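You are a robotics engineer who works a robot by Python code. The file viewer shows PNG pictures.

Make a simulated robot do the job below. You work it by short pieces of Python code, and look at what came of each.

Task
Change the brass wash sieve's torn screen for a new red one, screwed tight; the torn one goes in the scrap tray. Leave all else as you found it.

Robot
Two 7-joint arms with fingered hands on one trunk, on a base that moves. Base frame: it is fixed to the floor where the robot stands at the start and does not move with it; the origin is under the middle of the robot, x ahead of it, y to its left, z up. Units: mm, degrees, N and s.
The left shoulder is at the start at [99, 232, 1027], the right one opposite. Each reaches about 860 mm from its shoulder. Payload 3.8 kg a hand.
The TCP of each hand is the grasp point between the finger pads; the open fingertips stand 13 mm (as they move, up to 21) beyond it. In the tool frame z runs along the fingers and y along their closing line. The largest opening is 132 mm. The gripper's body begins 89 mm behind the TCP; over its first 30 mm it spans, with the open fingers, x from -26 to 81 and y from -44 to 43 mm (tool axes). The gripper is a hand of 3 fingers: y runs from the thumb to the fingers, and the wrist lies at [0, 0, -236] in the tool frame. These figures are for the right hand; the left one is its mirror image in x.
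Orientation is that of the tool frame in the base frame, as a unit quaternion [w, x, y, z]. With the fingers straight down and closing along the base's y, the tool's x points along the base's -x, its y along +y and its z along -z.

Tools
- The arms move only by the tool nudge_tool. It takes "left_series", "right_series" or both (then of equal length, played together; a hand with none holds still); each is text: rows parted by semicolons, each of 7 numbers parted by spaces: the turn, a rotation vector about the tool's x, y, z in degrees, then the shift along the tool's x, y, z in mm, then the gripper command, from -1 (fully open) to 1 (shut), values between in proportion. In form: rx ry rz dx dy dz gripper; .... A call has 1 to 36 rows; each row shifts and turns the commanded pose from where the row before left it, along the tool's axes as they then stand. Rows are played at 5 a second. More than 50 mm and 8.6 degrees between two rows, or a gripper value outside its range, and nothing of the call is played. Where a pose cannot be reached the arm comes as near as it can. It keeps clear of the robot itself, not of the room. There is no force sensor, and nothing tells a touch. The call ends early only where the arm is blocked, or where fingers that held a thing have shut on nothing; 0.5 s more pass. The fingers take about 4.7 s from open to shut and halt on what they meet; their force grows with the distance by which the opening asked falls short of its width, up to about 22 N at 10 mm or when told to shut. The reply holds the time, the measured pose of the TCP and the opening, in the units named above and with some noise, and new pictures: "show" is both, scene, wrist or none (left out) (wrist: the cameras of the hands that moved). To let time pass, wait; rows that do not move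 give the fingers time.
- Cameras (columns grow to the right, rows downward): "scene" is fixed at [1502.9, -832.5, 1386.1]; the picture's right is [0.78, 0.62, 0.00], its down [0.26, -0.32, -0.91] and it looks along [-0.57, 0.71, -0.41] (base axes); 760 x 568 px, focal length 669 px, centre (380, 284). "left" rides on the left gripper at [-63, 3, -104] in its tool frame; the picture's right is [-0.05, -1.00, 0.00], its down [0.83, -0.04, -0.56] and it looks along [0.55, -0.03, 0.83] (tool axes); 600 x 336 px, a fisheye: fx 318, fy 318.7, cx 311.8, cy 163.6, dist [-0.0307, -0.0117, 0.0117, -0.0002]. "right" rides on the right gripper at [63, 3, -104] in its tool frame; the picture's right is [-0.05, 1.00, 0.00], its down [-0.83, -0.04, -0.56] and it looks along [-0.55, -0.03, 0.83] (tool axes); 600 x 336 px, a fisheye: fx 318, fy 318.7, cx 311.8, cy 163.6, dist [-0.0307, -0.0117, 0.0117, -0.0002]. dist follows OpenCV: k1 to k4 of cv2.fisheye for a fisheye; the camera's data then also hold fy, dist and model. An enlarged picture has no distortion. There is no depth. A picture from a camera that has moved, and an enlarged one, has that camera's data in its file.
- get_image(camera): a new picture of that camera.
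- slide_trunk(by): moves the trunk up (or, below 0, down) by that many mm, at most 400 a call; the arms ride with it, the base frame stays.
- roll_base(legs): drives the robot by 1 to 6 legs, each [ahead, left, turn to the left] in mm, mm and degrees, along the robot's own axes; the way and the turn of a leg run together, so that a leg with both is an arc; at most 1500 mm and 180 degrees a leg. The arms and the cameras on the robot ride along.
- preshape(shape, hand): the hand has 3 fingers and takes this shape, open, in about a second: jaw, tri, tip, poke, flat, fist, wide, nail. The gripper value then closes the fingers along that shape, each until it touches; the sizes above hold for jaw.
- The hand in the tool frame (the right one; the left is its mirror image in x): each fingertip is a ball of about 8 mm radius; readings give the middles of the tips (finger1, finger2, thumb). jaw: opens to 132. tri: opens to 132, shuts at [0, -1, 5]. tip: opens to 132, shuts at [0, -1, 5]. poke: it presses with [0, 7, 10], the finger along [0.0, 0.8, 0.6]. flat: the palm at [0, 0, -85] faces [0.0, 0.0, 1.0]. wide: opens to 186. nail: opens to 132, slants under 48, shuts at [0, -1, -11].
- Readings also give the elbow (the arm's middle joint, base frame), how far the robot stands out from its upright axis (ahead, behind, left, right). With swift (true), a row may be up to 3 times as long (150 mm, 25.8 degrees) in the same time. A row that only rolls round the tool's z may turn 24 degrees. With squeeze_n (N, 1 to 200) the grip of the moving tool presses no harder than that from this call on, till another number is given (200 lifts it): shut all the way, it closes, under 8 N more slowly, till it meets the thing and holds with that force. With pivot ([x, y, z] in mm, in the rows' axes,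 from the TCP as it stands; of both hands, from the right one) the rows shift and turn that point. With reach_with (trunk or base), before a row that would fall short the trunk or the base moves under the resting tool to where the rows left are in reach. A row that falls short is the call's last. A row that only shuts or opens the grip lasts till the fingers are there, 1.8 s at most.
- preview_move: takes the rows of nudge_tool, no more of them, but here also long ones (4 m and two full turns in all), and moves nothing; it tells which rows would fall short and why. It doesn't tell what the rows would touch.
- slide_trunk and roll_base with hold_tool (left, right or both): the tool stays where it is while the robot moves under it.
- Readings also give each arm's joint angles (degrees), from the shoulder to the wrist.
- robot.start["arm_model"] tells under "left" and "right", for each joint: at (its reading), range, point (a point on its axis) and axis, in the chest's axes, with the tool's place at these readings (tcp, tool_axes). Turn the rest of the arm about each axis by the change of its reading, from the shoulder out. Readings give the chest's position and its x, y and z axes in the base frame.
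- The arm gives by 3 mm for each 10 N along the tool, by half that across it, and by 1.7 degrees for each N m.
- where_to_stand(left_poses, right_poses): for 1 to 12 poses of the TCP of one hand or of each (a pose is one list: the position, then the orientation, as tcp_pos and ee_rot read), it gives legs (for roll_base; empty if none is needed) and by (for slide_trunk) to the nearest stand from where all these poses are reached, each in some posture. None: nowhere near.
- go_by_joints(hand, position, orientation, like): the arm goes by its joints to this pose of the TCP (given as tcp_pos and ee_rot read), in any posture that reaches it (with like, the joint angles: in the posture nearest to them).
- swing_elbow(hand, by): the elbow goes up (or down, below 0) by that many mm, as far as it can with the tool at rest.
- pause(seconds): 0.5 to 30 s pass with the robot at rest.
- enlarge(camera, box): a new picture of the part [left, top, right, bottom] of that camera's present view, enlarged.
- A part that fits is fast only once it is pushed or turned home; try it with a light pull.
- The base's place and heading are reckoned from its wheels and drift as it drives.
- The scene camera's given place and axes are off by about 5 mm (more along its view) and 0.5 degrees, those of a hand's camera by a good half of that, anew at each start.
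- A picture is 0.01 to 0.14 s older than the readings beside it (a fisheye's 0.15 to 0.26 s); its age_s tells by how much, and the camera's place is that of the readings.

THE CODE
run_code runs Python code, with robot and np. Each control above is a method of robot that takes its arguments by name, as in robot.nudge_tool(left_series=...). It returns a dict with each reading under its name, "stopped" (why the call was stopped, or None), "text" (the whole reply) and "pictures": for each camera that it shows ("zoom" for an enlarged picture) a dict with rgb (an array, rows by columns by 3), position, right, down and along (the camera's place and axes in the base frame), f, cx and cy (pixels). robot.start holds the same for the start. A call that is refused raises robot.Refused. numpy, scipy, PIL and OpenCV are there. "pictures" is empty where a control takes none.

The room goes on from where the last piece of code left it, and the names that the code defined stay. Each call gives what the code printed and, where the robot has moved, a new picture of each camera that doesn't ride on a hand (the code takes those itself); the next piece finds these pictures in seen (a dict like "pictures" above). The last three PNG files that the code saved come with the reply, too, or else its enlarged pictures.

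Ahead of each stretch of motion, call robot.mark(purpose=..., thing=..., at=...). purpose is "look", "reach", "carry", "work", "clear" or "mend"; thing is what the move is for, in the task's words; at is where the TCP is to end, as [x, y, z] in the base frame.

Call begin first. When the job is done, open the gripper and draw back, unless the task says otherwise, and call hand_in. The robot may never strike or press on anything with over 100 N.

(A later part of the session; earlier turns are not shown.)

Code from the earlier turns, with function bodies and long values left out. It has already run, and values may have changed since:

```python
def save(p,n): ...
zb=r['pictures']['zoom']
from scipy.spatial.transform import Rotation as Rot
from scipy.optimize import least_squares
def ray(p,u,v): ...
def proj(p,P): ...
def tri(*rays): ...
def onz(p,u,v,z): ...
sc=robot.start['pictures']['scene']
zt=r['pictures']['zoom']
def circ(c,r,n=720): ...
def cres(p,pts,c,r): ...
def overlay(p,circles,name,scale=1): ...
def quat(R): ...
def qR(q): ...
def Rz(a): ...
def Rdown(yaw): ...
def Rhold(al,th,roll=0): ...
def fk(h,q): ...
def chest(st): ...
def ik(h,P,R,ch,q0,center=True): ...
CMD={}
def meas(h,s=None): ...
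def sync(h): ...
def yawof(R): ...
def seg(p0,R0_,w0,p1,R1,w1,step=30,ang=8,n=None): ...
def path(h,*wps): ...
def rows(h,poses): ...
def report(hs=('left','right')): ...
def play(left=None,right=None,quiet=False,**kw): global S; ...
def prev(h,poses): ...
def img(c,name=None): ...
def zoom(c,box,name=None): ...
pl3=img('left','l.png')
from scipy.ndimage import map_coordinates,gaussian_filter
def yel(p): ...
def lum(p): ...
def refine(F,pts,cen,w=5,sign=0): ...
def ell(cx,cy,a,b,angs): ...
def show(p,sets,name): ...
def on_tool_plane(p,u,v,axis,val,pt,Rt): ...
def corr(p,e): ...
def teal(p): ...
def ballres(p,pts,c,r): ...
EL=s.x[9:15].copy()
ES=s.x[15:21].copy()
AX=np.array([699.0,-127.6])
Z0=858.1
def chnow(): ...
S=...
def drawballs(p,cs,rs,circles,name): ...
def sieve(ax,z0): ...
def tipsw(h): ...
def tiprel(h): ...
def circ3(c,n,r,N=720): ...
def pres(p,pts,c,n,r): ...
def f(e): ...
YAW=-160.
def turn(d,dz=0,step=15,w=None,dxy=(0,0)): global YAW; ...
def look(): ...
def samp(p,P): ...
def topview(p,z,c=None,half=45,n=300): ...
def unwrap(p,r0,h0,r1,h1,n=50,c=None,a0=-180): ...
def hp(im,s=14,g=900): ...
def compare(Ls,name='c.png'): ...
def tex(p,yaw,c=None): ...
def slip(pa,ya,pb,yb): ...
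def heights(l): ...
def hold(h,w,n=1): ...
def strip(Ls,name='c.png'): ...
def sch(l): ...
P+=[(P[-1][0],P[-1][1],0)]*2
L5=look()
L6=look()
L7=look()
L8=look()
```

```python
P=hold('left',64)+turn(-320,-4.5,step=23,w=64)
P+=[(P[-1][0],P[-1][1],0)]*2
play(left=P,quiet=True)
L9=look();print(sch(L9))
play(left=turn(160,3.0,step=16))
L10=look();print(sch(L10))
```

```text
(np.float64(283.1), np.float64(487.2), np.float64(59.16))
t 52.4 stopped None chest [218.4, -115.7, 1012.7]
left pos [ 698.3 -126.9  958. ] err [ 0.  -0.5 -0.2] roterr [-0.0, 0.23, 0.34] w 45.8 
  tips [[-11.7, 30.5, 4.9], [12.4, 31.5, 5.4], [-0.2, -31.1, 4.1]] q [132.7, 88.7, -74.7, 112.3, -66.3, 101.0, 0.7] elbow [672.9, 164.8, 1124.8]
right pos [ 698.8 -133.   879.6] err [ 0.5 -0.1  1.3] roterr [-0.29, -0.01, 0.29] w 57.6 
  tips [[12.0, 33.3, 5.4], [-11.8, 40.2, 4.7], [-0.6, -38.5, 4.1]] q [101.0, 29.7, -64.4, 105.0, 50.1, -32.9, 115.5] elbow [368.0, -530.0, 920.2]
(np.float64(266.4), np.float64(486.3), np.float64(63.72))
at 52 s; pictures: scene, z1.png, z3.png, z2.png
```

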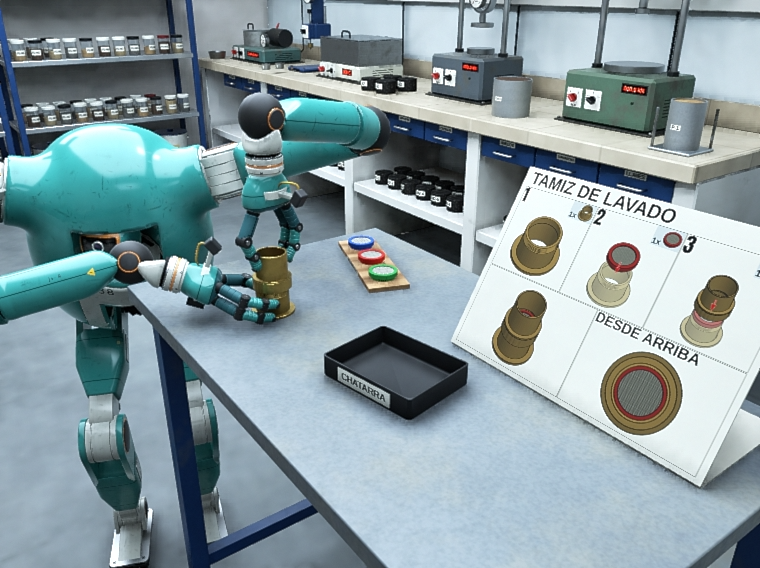

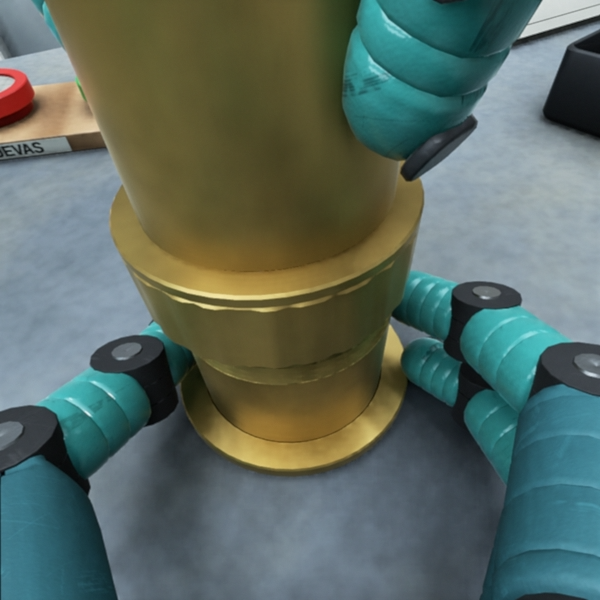

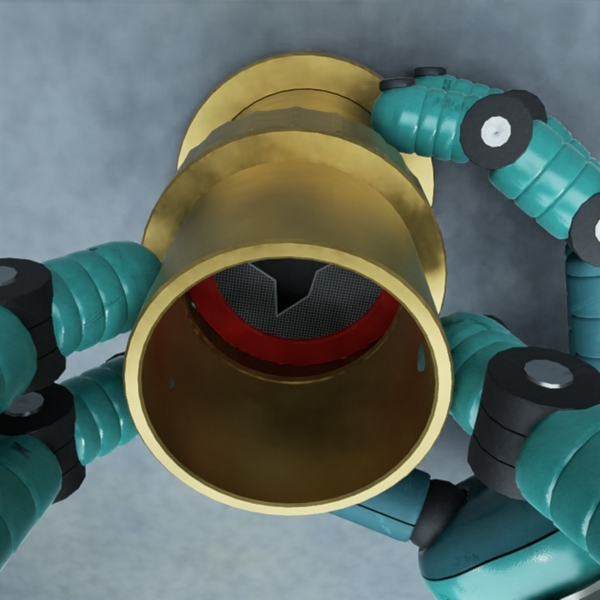

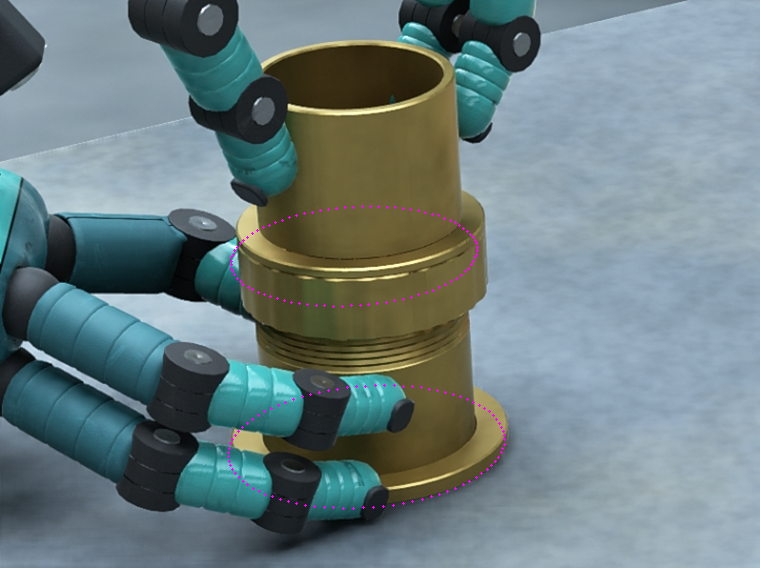

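```python
PFREE=CMD['left'];print(PFREE[0],YAW)
robot.mark(purpose='carry',thing='top of the brass wash sieve',at=[790,-45,911])
play(left=path('left',dict(p=CMD['left'][0]+[0.3,-0.8,14],step=5),dict(p=CMD['left'][0]+[0.3,-0.8,30],step=10)))
L11=look()
```

```text
[ 698.3 -126.4  958.2] 0.0
t 53.9 stopped None chest [218.5, -115.8, 1012.3]
left pos [ 699.7 -127.6  989. ] err [ 1.1 -0.4  0.8] roterr [-0.11, 0.23, -0.0] w 45.8 
  tips [[-11.7, 30.5, 4.9], [12.4, 31.5, 5.4], [-0.2, -31.1, 4.1]] q [137.5, 87.5, -75.4, 108.6, -64.0, 104.7, -0.1] elbow [672.5, 157.2, 1140.8]
right pos [ 698.9 -133.1  879.7] err [ 0.6 -0.2  1.4] roterr [-0.27, -0.08, 0.33] w 57.6 
  tips [[12.0, 33.3, 5.4], [-11.8, 40.2, 4.7], [-0.6, -38.5, 4.1]] q [101.1, 29.7, -64.3, 105.1, 50.1, -33.0, 115.5] elbow [371.5, -530.2, 916.4]
at 54 s; pictures: scene, z1.png, z3.png, z2.png
```

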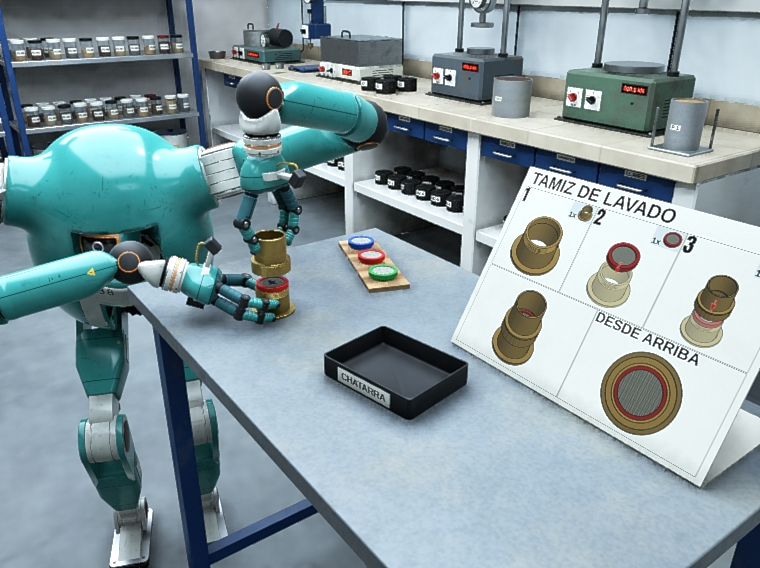

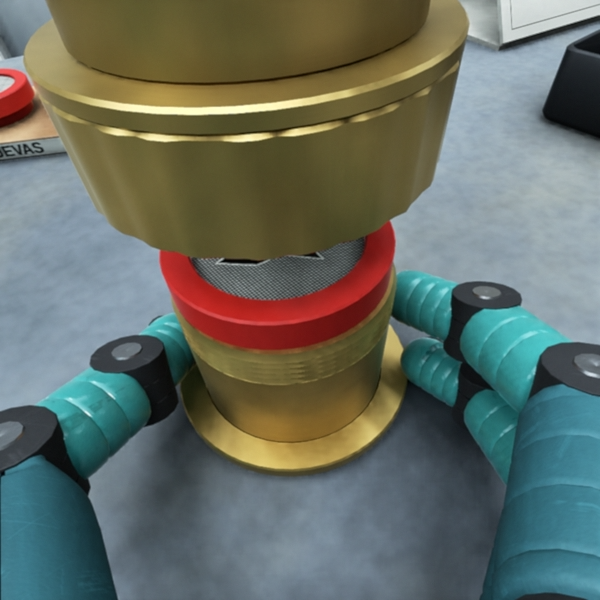

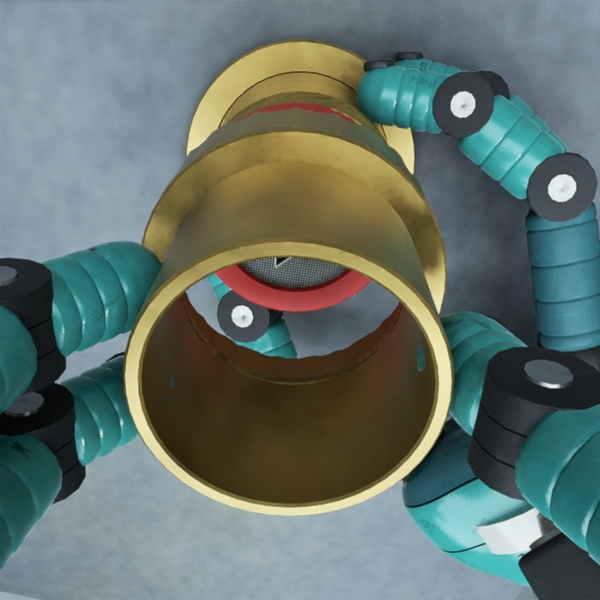

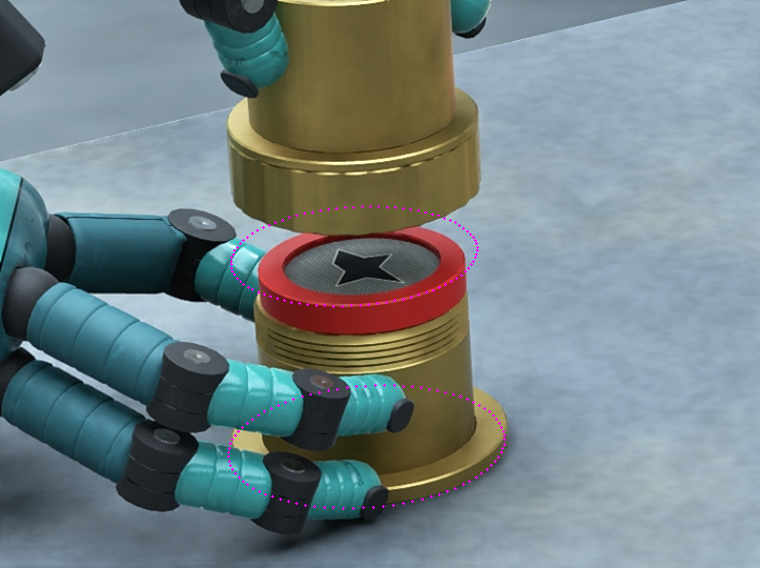

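```python
CAP=np.array([790,-45.])
P=path('left',dict(p=(745,-86,985),step=25),dict(p=(778,-56,962),step=25),dict(p=(*CAP,930),step=18),dict(p=(*CAP,916),step=8),dict(p=(*CAP,910),step=3))
play(left=P)
c=proj(corr(sc,ES),[*CAP,890])[0]
zc=zoom('scene',[c[0]-50,c[1]-45,c[0]+50,c[1]+35]);overlay(corr(zc,ES),[((*CAP,Z0),33.7)],'z1.png')
zr6=zoom('right',[130,0,490,260],'z2.png');zs6=zoom('scene',[240,268,304,324],'z3.png')
```

```text
t 56.4 stopped None chest [218.1, -115.8, 1012.4]
left pos [789.9 -43.4 912.3] err [-0.1  1.6  2.3] roterr [0.0, 0.11, -0.0] w 45.8 
  tips [[-11.4, 32.4, 5.0], [12.4, 31.5, 5.4], [-0.2, -31.1, 4.1]] q [123.1, 99.2, -77.5, 103.4, -73.3, 96.8, -22.1] elbow [653.1, 217.6, 1104.1]
right pos [ 698.7 -133.5  879.8] err [ 0.4 -0.6  1.5] roterr [-0.27, -0.08, 0.33] w 57.6 
  tips [[12.0, 33.3, 5.4], [-11.8, 40.2, 4.7], [-0.6, -38.5, 4.1]] q [101.1, 29.8, -64.3, 105.1, 50.1, -33.0, 115.5] elbow [365.6, -529.2, 918.7]
at 56 s; pictures: scene, z1.png, z2.png, z3.png
```

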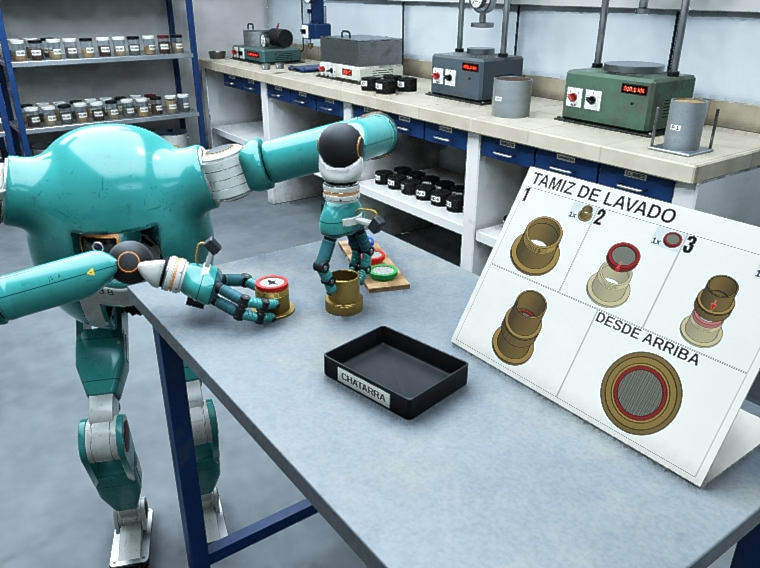

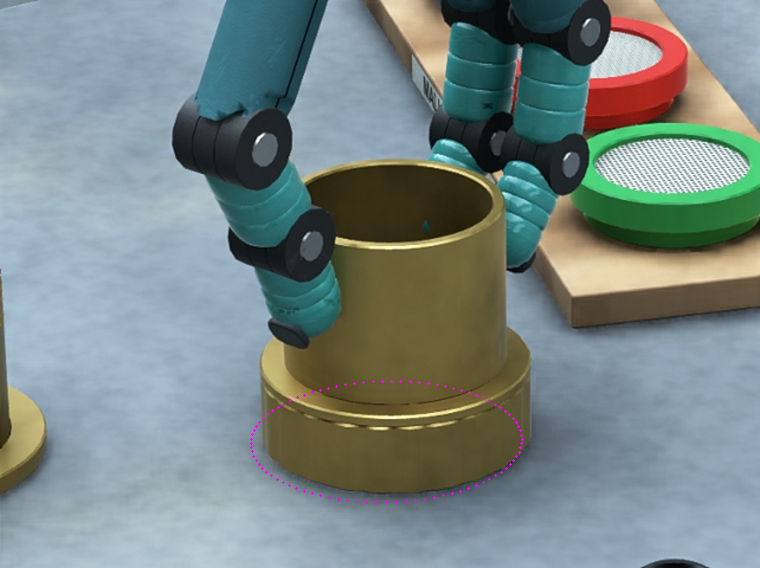

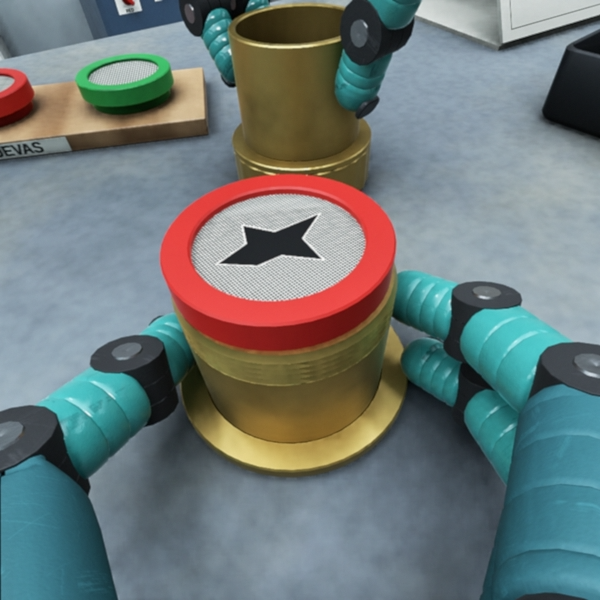

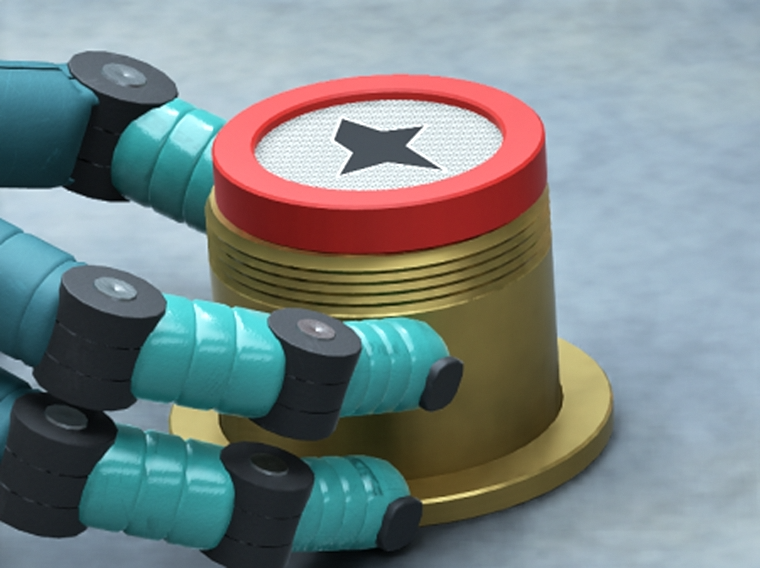

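```python
PCAP=CMD['left']
robot.mark(purpose='clear',thing='top of the brass wash sieve',at=[*CAP,950])
play(left=path('left',dict(p=(*CAP,909.3),w=0,n=1),dict(w=68,n=1),dict(p=(*CAP,950),step=20)),quiet=True)
zcap=zoom('left',[190,10,430,250])
robot.mark(purpose='reach',thing='torn screen',at=[699,-127,915])
play(left=path('left',dict(p=(745,-86,956),R=Rdown(-23),step=25),dict(p=(699,-127,945),R=Rdown(-45),step=25)));YAW=-45
zl7=zoom('left',[190,10,430,250]);S7=S
overlay(corr(zl7,EL),[((*AX,Z0+55.5),28),((*AX,Z0+2.5),38)],'z1.png')
overlay(corr(zcap,EL),[((*CAP,Z0+62),27.5),((*CAP,Z0+20),33.3)],'z2.png')
overlay(corr(zs6,ES),[((*AX,Z0+55.5),28),((*AX,Z0+47.5),28),((*AX,Z0),38)],'z3.png')
```

```text
t 60.2 stopped None chest [218.2, -115.9, 1012.7]
left pos [ 698.  -126.9  945.2] err [-1.   0.1  0.2] roterr [-0.06, 0.15, 0.08] w 67.4 
  tips [[-12.1, 41.6, 5.1], [12.3, 42.4, 5.5], [-0.1, -43.1, 4.0]] q [131.3, 89.2, -75.3, 113.6, -67.3, 99.1, -44.5] elbow [674.5, 164.0, 1122.3]
right pos [ 698.8 -133.3  879.7] err [ 0.5 -0.4  1.4] roterr [-0.28, 0.02, 0.5] w 57.9 
  tips [[12.0, 33.3, 5.4], [-11.8, 40.2, 4.7], [-0.6, -38.5, 4.1]] q [101.0, 29.7, -64.4, 105.0, 50.1, -32.9, 115.5] elbow [365.6, -529.2, 918.7]
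at 60 s; pictures: scene, z1.png, z2.png, z3.png
```

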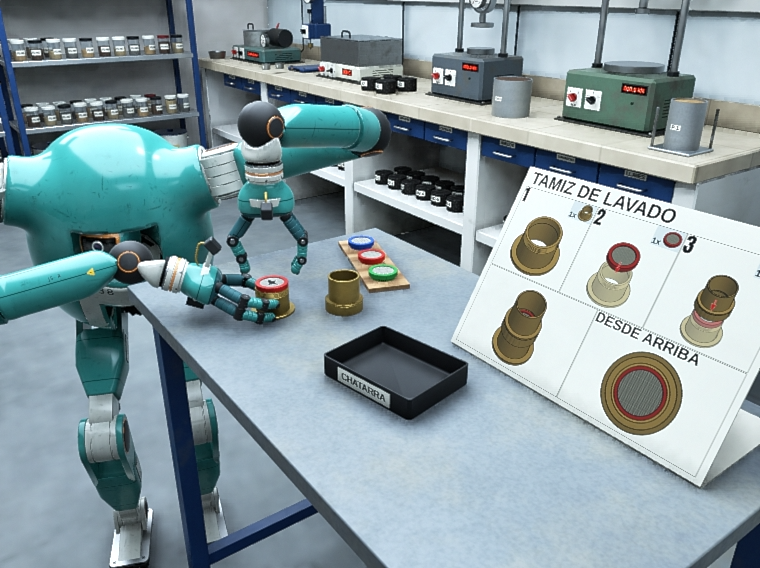

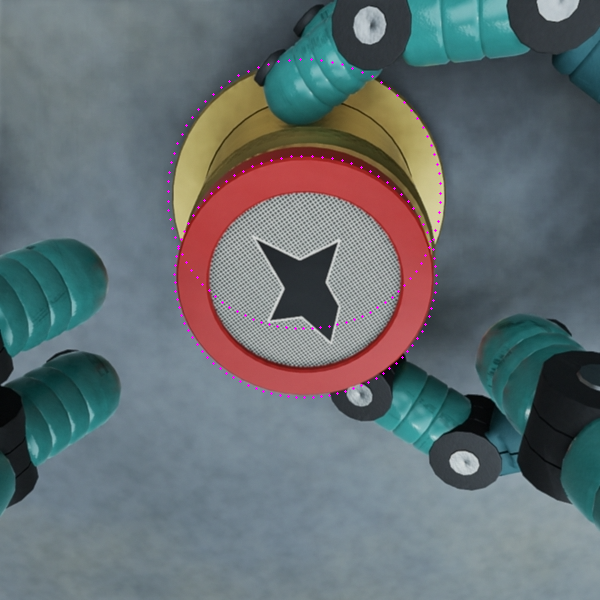

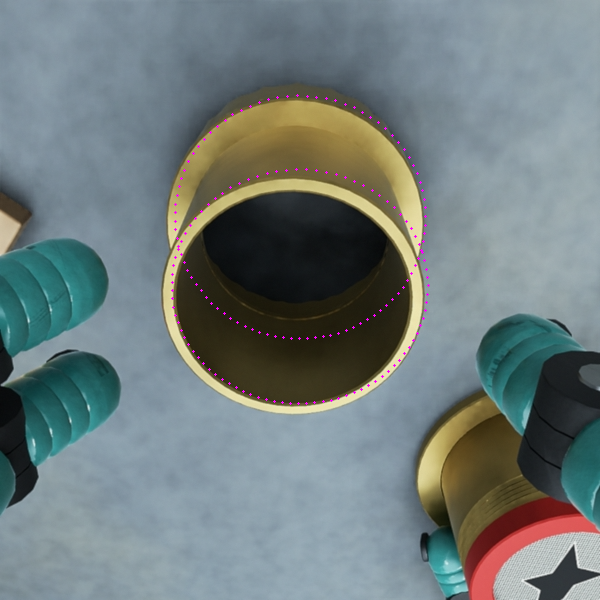

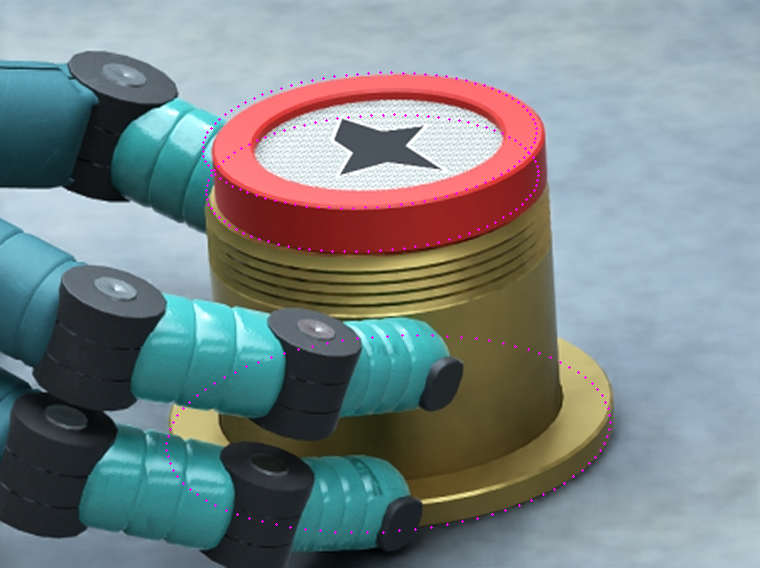

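```python
pg=np.array([699.8,-126.8,915.0])
play(left=path('left',dict(p=pg,step=12)))
tiprel('left')
zs8=zoom('scene',[228,255,318,325],'z1.png')
e=meas('left')[0]-[699.3,-126.7,915.2];print(e)
if np.abs(e).max()<1.6:
    play(left=path('left',dict(p=pg-0.6*e,w=0,n=1),dict(n=1),dict(n=1)),squeeze_n=8)
    PSEAT=CMD['left'];SSEAT=S
    zl8=zoom('left',[190,10,430,250],'z2.png');zs8=zoom('scene',[228,255,318,325],'z1.png');zr8=zoom('right',[130,0,490,260])
    robot.mark(purpose='carry',thing='torn screen',at=[982,-168,880])
    play(left=path('left',dict(p=CMD['left'][0]+[0,0,10],step=5),dict(p=CMD['left'][0]+[0,0,28],step=10)))
    zs9=zoom('scene',[228,245,318,325],'z3.png');zl9=zoom('left',[190,10,430,250])
```

```text
t 61.1 stopped None chest [218.3, -115.9, 1012.7]
left pos [ 699.4 -125.5  915.3] err [-0.4  1.3  0.3] roterr [-0.17, 0.19, 0.18] w 67.4 
  tips [[-12.1, 41.6, 5.1], [12.3, 42.4, 5.5], [-0.1, -43.1, 4.0]] q [127.7, 89.9, -76.1, 116.2, -69.8, 95.3, -44.1] elbow [675.7, 171.4, 1113.4]
right pos [ 698.7 -133.4  879.7] err [ 0.4 -0.5  1.4] roterr [-0.28, 0.02, 0.5] w 57.9 
  tips [[12.0, 33.3, 5.4], [-11.8, 40.2, 4.7], [-0.6, -38.5, 4.1]] q [101.0, 29.7, -64.4, 105.1, 50.1, -32.9, 115.5] elbow [365.6, -529.2, 918.7]
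left tip r [44.7 46.2 41.4] h [51.9 51.5 53.4]
[0.1 1.2 0.1]
t 62.9 stopped None chest [218.2, -115.9, 1012.7]
left pos [ 699.4 -128.4  914. ] err [-0.3 -0.9 -0.9] roterr [-0.17, 0.19, 0.18] w 48.4 
  tips [[-12.1, 32.7, 5.5], [12.1, 32.0, 6.4], [0.5, -33.6, 4.2]] q [127.6, 89.6, -76.1, 116.0, -69.9, 95.2, -44.0] elbow [673.7, 170.3, 1112.9]
right pos [ 698.7 -133.4  879.7] err [ 0.4 -0.5  1.4] roterr [-0.28, 0.02, 0.5] w 57.9 
  tips [[12.0, 33.3, 5.4], [-11.8, 40.2, 4.7], [-0.6, -38.5, 4.1]] q [101.0, 29.7, -64.4, 105.1, 50.1, -32.9, 115.5] elbow [365.6, -529.2, 918.7]
t 64.1 stopped None chest [218.3, -115.9, 1012.7]
left pos [ 700.  -125.9  942.9] err [ 0.3  1.6 -0. ] roterr [-0.17, 0.19, 0.18] w 48.4 
  tips [[-12.2, 31.9, 5.1], [12.1, 32.0, 6.4], [0.5, -33.6, 4.2]] q [130.0, 89.1, -74.0, 113.5, -67.6, 99.2, -44.4] elbow [671.9, 163.5, 1120.6]
right pos [ 698.7 -133.4  879.7] err [ 0.4 -0.5  1.4] roterr [-0.27, -0.08, 0.33] w 57.9 
  tips [[12.0, 33.3, 5.4], [-11.8, 40.2, 4.7], [-0.6, -38.5, 4.1]] q [101.0, 29.7, -64.4, 105.1, 50.1, -32.9, 115.5] elbow [365.6, -529.2, 918.7]
at 64 s; pictures: scene, z2.png, z1.png, z3.png
```

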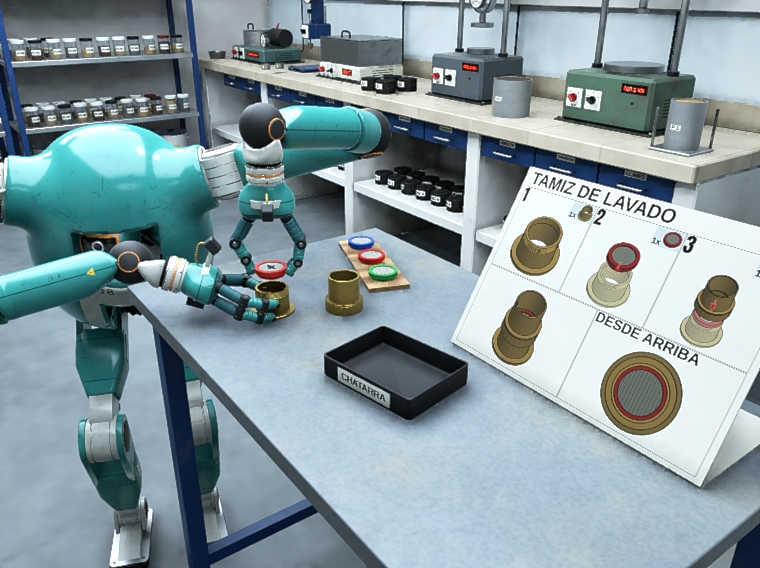

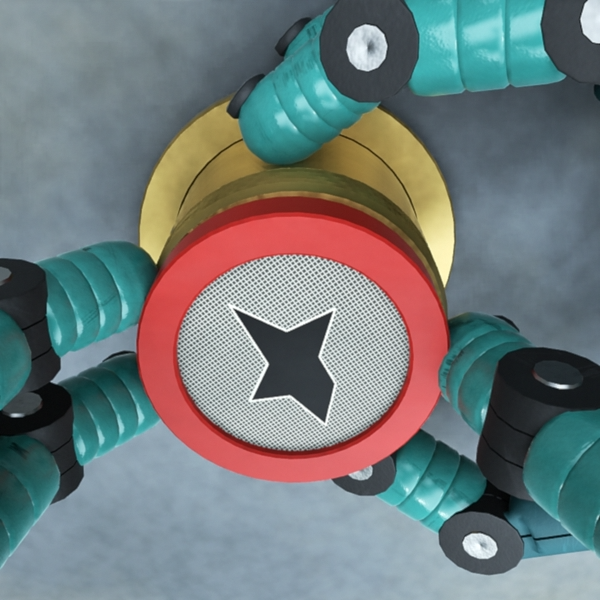

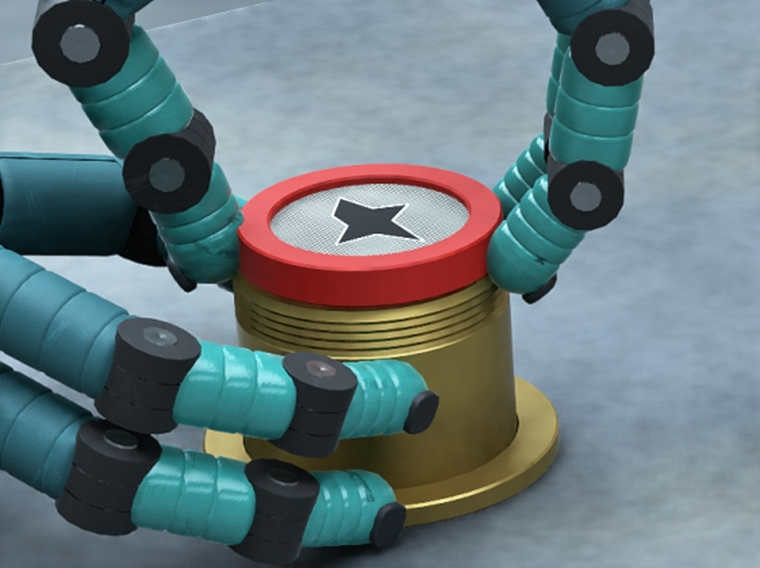

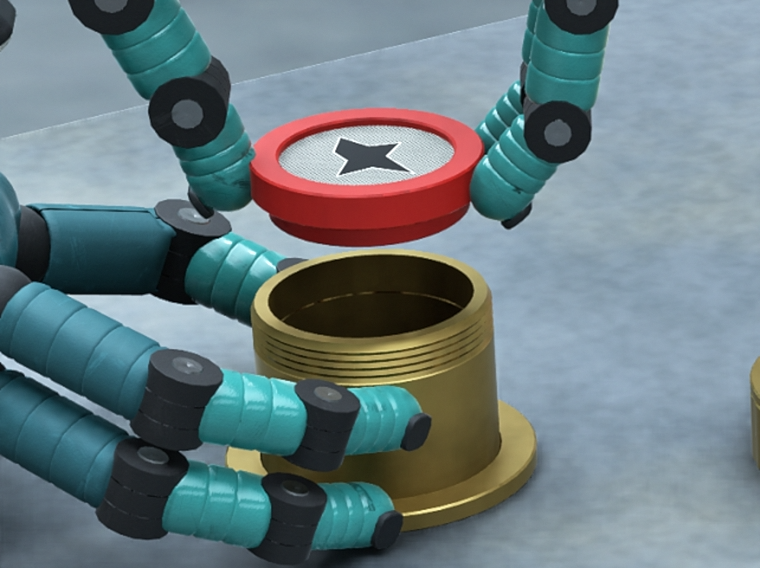

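```python
q=corr(zt,ES)
print([onz(q,u,v,Z0) for u,v in [(66,305),(440,514),(703,347)]])
print([onz(q,u,v,Z0+34) for u,v in [(62,213),(443,417),(708,255),(328,86)]])
print(onz(q,328,172,Z0+3))
def tilt(az,t): return Rot.from_rotvec(np.radians(t)*np.array([np.sin(np.radians(az)),-np.cos(np.radians(az)),0])).as_matrix()
print(tilt(-20,10)@[0,0,-1.]*10)
for t in (0,6,10,14):
  for P in [(985,-168,882),(980,-166,915)]:
    qq,e,m,pts=ik('left',P,tilt(-20,t)@Rdown(-75),chnow(),S['left_joint angles']);print(t,P,qq,round(e,1),round(m))
RT=tilt(-20,11)@Rdown(-75)
P=path('left',dict(p=(850,-150,945),R=tilt(-20,5)@Rdown(-62),step=35),dict(p=(965,-165,935),R=RT,step=30),dict(p=(987,-168,912),step=18),dict(p=(987,-168,884),step=10))
prev('left',P)
```

```text
[array([ 913.2, -224.1,  858.1]), array([1076.9, -238.4,  858.1]), array([1089.4, -112.4,  858.1])]
[array([ 911.7, -223.1,  892.1]), array([1076.8, -238.2,  892.1]), array([1088.6, -112. ,  892.1]), array([924. , -99.3, 892.1])]
[ 928.4 -104.3  861.1]
[ 1.6 -0.6 -9.8]
0 (985, -168, 882) [ 126.2   43.5  -86.2    2.8  -81.5   98.5 -143.4] 20.2 1
0 (980, -166, 915) [ 129.5   43.8  -86.6    2.   -82.5  101.4 -143.8] 20.2 0
6 (985, -168, 882) [ 126.3   55.   -90.    26.7  -77.7   90.1 -131.4] 0.0 25
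6 (980, -166, 915) [ 130.    55.2  -92.    25.6  -76.7   93.1 -131.9] 0.0 22
10 (985, -168, 882) [ 125.6   62.3  -88.1   41.7  -80.7   85.4 -123.5] 0.0 30
10 (980, -166, 915) [ 129.5   62.6  -89.7   41.2  -79.7   88.3 -123.9] 0.0 27
14 (985, -168, 882) [ 124.    66.9  -85.1   51.6  -84.8   81.8 -118. ] 0.0 33
14 (980, -166, 915) [ 128.    67.4  -86.2   51.2  -83.9   84.9 -118.4] 0.0 30
every row is in reach
left fingertips at the last pose, as now bent (base frame): [[1022.0, -171.0, 884.0], [1016.0, -148.0, 881.0], [957.0, -176.0, 874.0]]
at 64 s; pictures: scene
```

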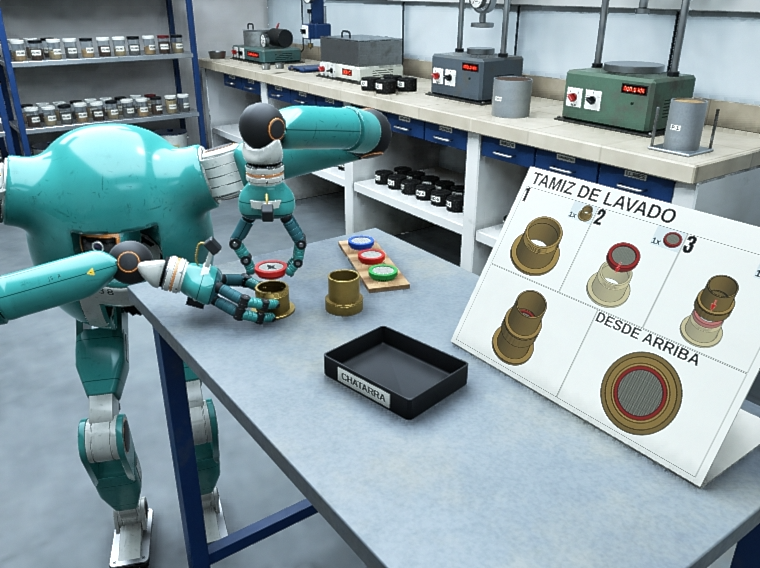

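```python
RT=tilt(-20,9)@Rdown(-70)
P=path('left',dict(p=(850,-150,945),R=tilt(-20,4)@Rdown(-60),step=35),dict(p=(965,-165,935),R=RT,step=30),dict(p=(989,-168,912),step=18),dict(p=(989,-168,883.5),step=10))
t=robot.preview_move(left_series=rows('left',P))['text'];print(t)
if t.startswith('every'):
    robot.mark(purpose='carry',thing='torn screen',at=[989,-168,883.5])
    play(left=P)
    zoom('scene',[310,290,480,430],'z1.png');img('left','l.png')
    zr10=zoom('right',[200,40,400,240],'z2.png');zs10=zoom('scene',[240,268,304,324])
```

```text
every row is in reach
left fingertips at the last pose, as now bent (base frame): [[1024.0, -168.0, 883.0], [1016.0, -145.0, 879.0], [960.0, -179.0, 875.0]]
t 67.4 stopped None chest [218.4, -116.0, 1011.8]
left pos [ 990.9 -167.   883. ] err [ 1.9  1.  -0.5] roterr [0.0, 0.1, 0.26] w 48.4 
  tips [[-12.2, 31.9, 5.1], [12.1, 32.0, 6.4], [0.5, -33.6, 4.2]] q [122.5, 59.2, -77.8, 35.4, -88.2, 89.7, -121.4] elbow [709.3, 3.8, 1073.4]
right pos [ 698.7 -133.5  879.7] err [ 0.4 -0.6  1.4] roterr [-0.28, 0.02, 0.5] w 57.9 
  tips [[12.0, 33.3, 5.4], [-11.8, 40.2, 4.7], [-0.6, -38.5, 4.1]] q [101.1, 29.8, -64.3, 105.1, 50.2, -33.0, 115.5] elbow [365.7, -528.3, 920.8]
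at 67 s; pictures: scene, z1.png, l.png, z2.png
```

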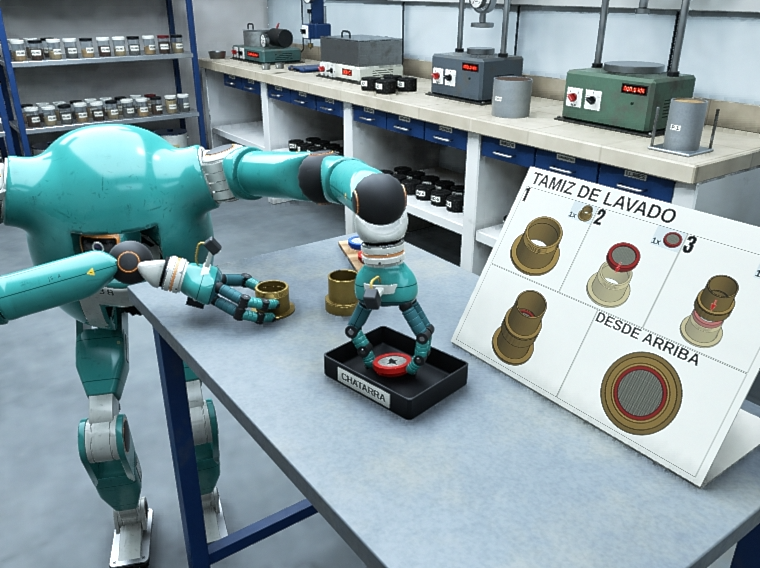

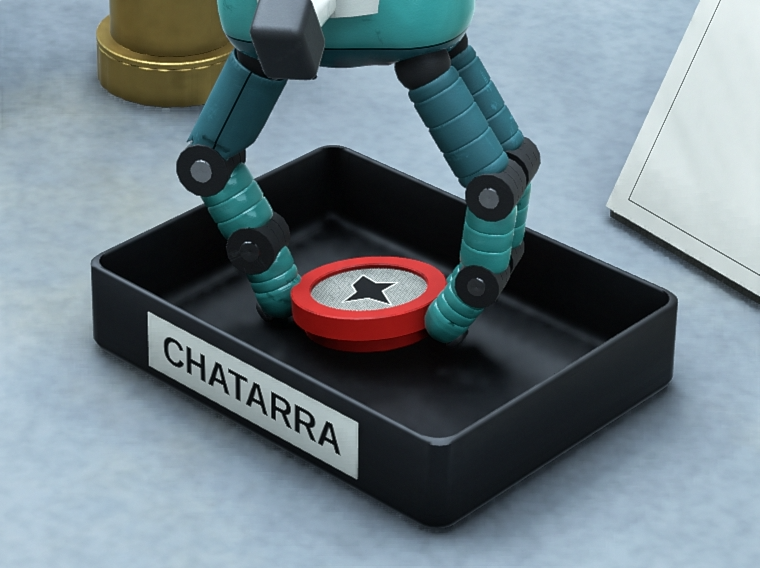

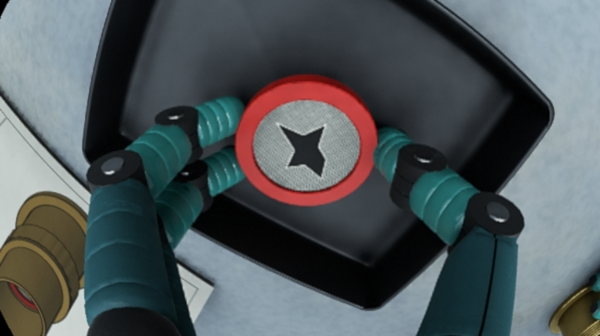

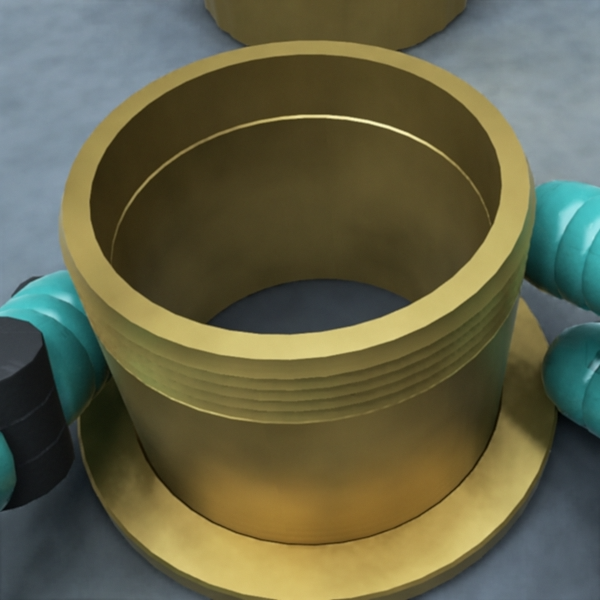

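```python
q=corr(zb,ES)
def f(x): return cres(q,[(271,252),(445,247),(358,216),(358,282)],x[:3],27.7)
print(onz(q,358,248,882),onz(q,358,248,885))
print(tri(ray(q,358,248),ray(corr(pl3,EL),534,191)))
RED=onz(q,358,248,883)[:2]
robot.mark(purpose='clear',thing='torn screen',at=[985,-166,925])
play(left=path('left',dict(w=64,n=1),dict(p=(985,-166,925),step=20)),quiet=True)
img('left','l.png')
P=path('left',dict(p=(935,-125,965),R=tilt(-20,5)@Rdown(-65),step=35,w=68),dict(p=(770,50,962),R=Rdown(-50),step=40),dict(p=(*(RED+[10,-15]),940),R=Rdown(-45),step=30),dict(p=(*RED,915),step=15))
t=robot.preview_move(left_series=rows('left',P))['text'];print(t)
if t.startswith('every'):
    robot.mark(purpose='reach',thing='new red screen',at=[*RED,884])
    play(left=P)
    zl11=zoom('left',[190,10,430,250]);overlay(corr(zl11,EL),[((*RED,883),27.7)],'z1.png')
    zoom('scene',[320,205,430,295],'z2.png')
```

```text
[702.6 141.5 882. ] [707.3 135.7 885. ]
(array([710.2, 132.4, 887. ]), [0.2563882635518913, 0.25638826355162814])
every row is in reach
left fingertips at the last pose, as now bent (base frame): [[741.0, 160.0, 910.0], [723.0, 176.0, 909.0], [674.0, 110.0, 911.0]]
t 73.2 stopped None chest [218.3, -115.9, 1011.9]
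left pos [704.5 139.3 916.8] err [ 0.3 -0.3  1.8] roterr [-0.15, -0.06, -0.03] w 67.6 
  tips [[-12.6, 41.0, 5.0], [12.4, 42.2, 6.0], [-0.2, -43.1, 3.9]] q [125.4, 135.9, -80.1, 122.0, -69.8, 99.4, -85.0] elbow [496.9, 346.4, 1094.9]
right pos [ 698.7 -133.4  879.7] err [ 0.4 -0.5  1.4] roterr [-0.48, 0.01, 0.34] w 57.9 
  tips [[12.0, 33.3, 5.4], [-11.8, 40.2, 4.7], [-0.6, -38.5, 4.1]] q [101.1, 29.8, -64.3, 105.1, 50.2, -33.0, 115.5] elbow [365.7, -528.3, 920.8]
at 73 s; pictures: scene, l.png, z1.png, z2.png
```

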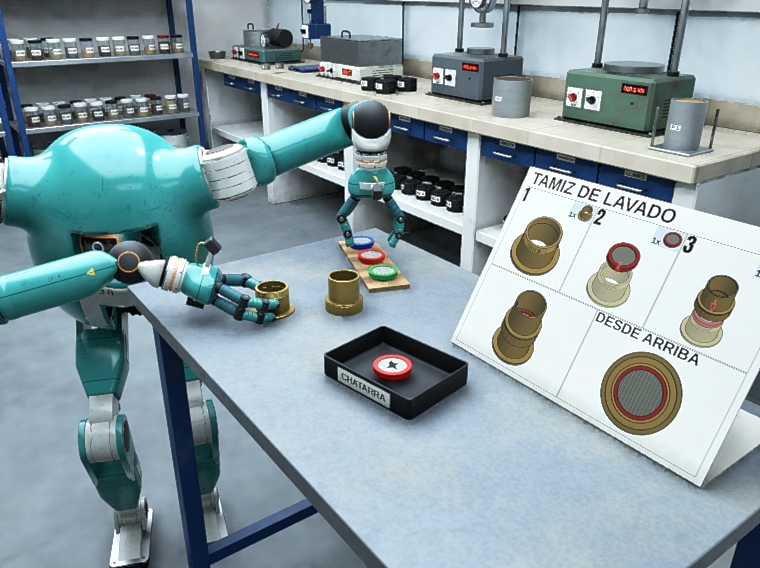

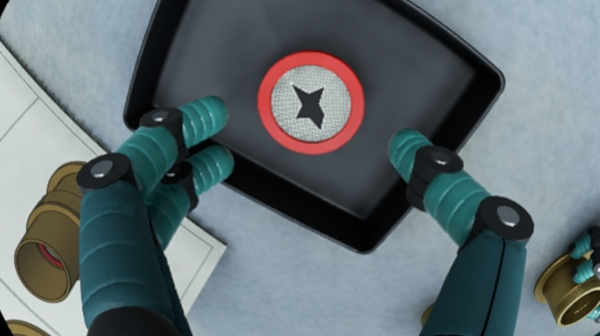

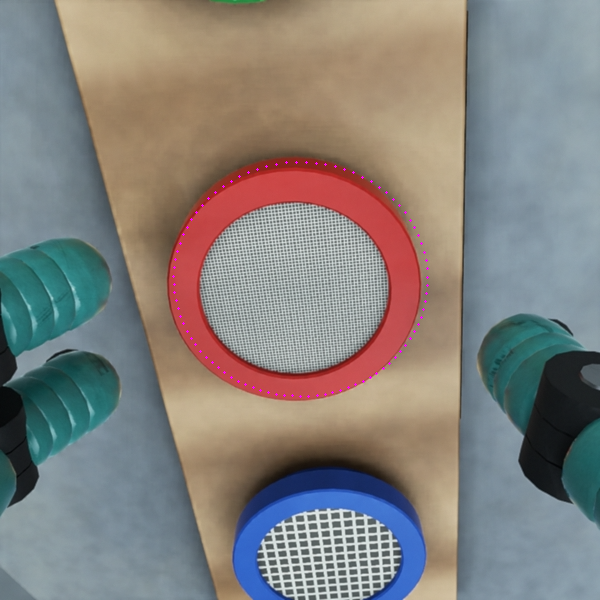

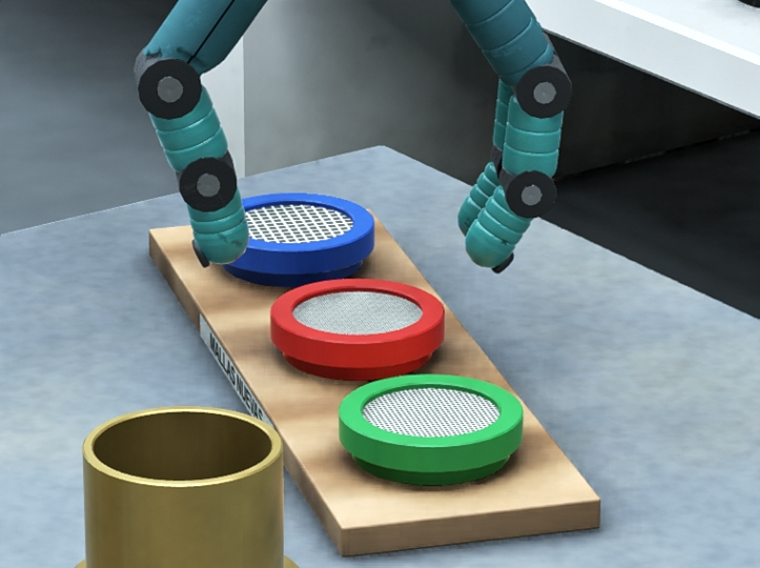

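```python
def red(p):
    a=p['rgb'].astype(float);return gaussian_filter((a[...,0]-a[...,1])/(a.sum(2)+30),1)
def ringfit(p,c0,ri=20.0,ro=27.7,fixz=None,E=None):
    q=corr(p,EL if E is None else E);F=red(p);c=np.array(c0,float)
    az=np.degrees(np.arctan2(*(q['position'][:2]-c[:2])[::-1]))
    for w in (14,5):
        cen=proj(q,c)[0]
        def arc(r,a0,a1): a=np.radians(np.linspace(a0,a1,15));return proj(q,np.c_[c[0]+r*np.cos(a),c[1]+r*np.sin(a),np.full(15,c[2])])
        po=refine(F,arc(ro,az+115,az+245),cen,w,-1);pi=refine(F,arc(ri,az-70,az+70),cen,w,1)
        po=np.r_[po,refine(F,arc(ro,az+88,az+100)[::4],cen,w,-1),refine(F,arc(ro,az+252,az+256)[::4],cen,w,-1)]
        s=least_squares(lambda x:cres(q,po,x[:3]-[0,0,.4],ro)+cres(q,pi,x[:3]-[0,0,.4],x[3])+[(x[3]-ri)*.1],np.r_[c,ri],loss='soft_l1',f_scale=.15);c=s.x[:3]
    return c,s.x[3],np.abs(s.fun).mean()
np.set_printoptions(precision=2)
for p,c0,S_ in ((zl7,(699,-127,913.5),S7),(zl8,(699,-127,913.5),SSEAT),(zl11,(*RED,883),S)):
    c,ri,e=ringfit(p,c0);pp,RR=meas('left',S_);print(c,ri,e,'tool',RR.T@(c-pp))
print(ringfit(zl9,(700,-126,942)))
c=ringfit(zl11,(*RED,883))[0];q=corr(zl11,EL)
print(tri(ray(q,*proj(q,c)[0]),ray(corr(zb,ES),358,248.5)))
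c7=ringfit(zl7,(699,-127,913.5))[0];q=corr(zl7,EL)
print(tri(ray(q,*proj(q,c7)[0]),ray(corr(zs6,ES),379,141)))
```

```text
[ 699.22 -127.8   913.92] 20.643826968863927 0.10058961396191987 tool [-1.53  0.3  31.28]
[ 700.14 -126.83  915.32] 20.426526921725536 0.09425634867619458 tool [ 0.58  1.62 -1.32]
[704.62 141.14 884.2 ] 20.62669374002998 0.026534960033097625 tool [ 1.3   1.42 32.59]
(array([ 700.79, -126.4 ,  944.07]), np.float64(20.39210166469923), np.float64(0.062066901042190155))
(array([703.37, 141.51, 881.97]), [0.6130297954125251, 0.6130297954125845])
(array([ 699.4 , -126.93,  912.93]), [0.7580241381495144, 0.7580241381495142])
at 73 s; pictures: none, as the robot has not moved
```

```python
pg=np.array([704.0,141.0,883.8])
play(left=path('left',dict(p=pg,step=11),dict(w=0,n=1),dict(n=1),dict(n=1)),squeeze_n=8)
zl12=zoom('left',[190,10,430,250],'z1.png');pp,RR=meas('left');c=ringfit(zl12,pp)[0];print(RR.T@(c-pp))
if 44<S['left_gripper_width']<54:
    robot.mark(purpose='carry',thing='new red screen',at=[699.5,-127,914])
    play(left=path('left',dict(p=pg+[0,0,12],step=6),dict(p=pg+[-2,-15,45],step=20),dict(p=(685,50,955),step=32),dict(p=(680,-50,957),step=35),dict(p=(696,-115,950),step=30),dict(p=(699.5,-127.7,936),step=12),dict(p=(699.5,-127.7,926),step=6)))
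    zl13=zoom('left',[190,10,430,250],'z1.png');pp,RR=meas('left');c=ringfit(zl13,pp)[0];print(c,RR.T@(c-pp))
    zr13=zoom('right',[200,10,400,210],'z2.png');zs13=zoom('scene',[240,260,304,316],'z3.png')
```

```text
t 75.9 stopped None chest [218.4, -116.0, 1011.9]
left pos [704.4 141.1 886.8] err [0.4 0.1 3. ] roterr [-0.11, 0.04, -0.03] w 48.1 
  tips [[-12.3, 32.6, 5.2], [12.3, 31.9, 4.7], [0.1, -32.5, 3.7]] q [125.6, 137.0, -86.1, 124.1, -73.0, 94.5, -85.6] elbow [488.6, 347.8, 1089.2]
right pos [ 698.7 -133.5  879.7] err [ 0.43 -0.65  1.38] roterr [-0.48, 0.01, 0.34] w 57.9 
  tips [[12.0, 33.3, 5.4], [-11.8, 40.2, 4.7], [-0.6, -38.5, 4.1]] q [101.1, 29.8, -64.3, 105.1, 50.2, -33.0, 115.5] elbow [365.7, -528.3, 920.8]
[-4.05  0.97 -0.96]
t 79.7 stopped None chest [218.3, -115.9, 1012.4]
left pos [ 700.7 -126.1  925.1] err [ 1.2  1.6 -0.9] roterr [-0.11, 0.04, -0.03] w 47.8 
  tips [[-12.3, 32.6, 5.2], [12.3, 31.9, 4.7], [0.1, -32.5, 3.7]] q [125.9, 89.2, -71.9, 114.9, -69.5, 98.0, -44.1] elbow [677.9, 166.2, 1109.6]
right pos [ 698.7 -133.4  879.7] err [ 0.43 -0.55  1.38] roterr [-0.48, 0.01, 0.34] w 57.9 
  tips [[12.0, 33.3, 5.4], [-11.8, 40.2, 4.7], [-0.6, -38.5, 4.1]] q [101.0, 29.8, -64.3, 105.1, 50.1, -33.0, 115.5] elbow [367.9, -525.8, 919.7]
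[ 701.62 -126.53  924.96] [-0.96  0.35  0.14]
at 80 s; pictures: scene, z1.png, z2.png, z3.png
```

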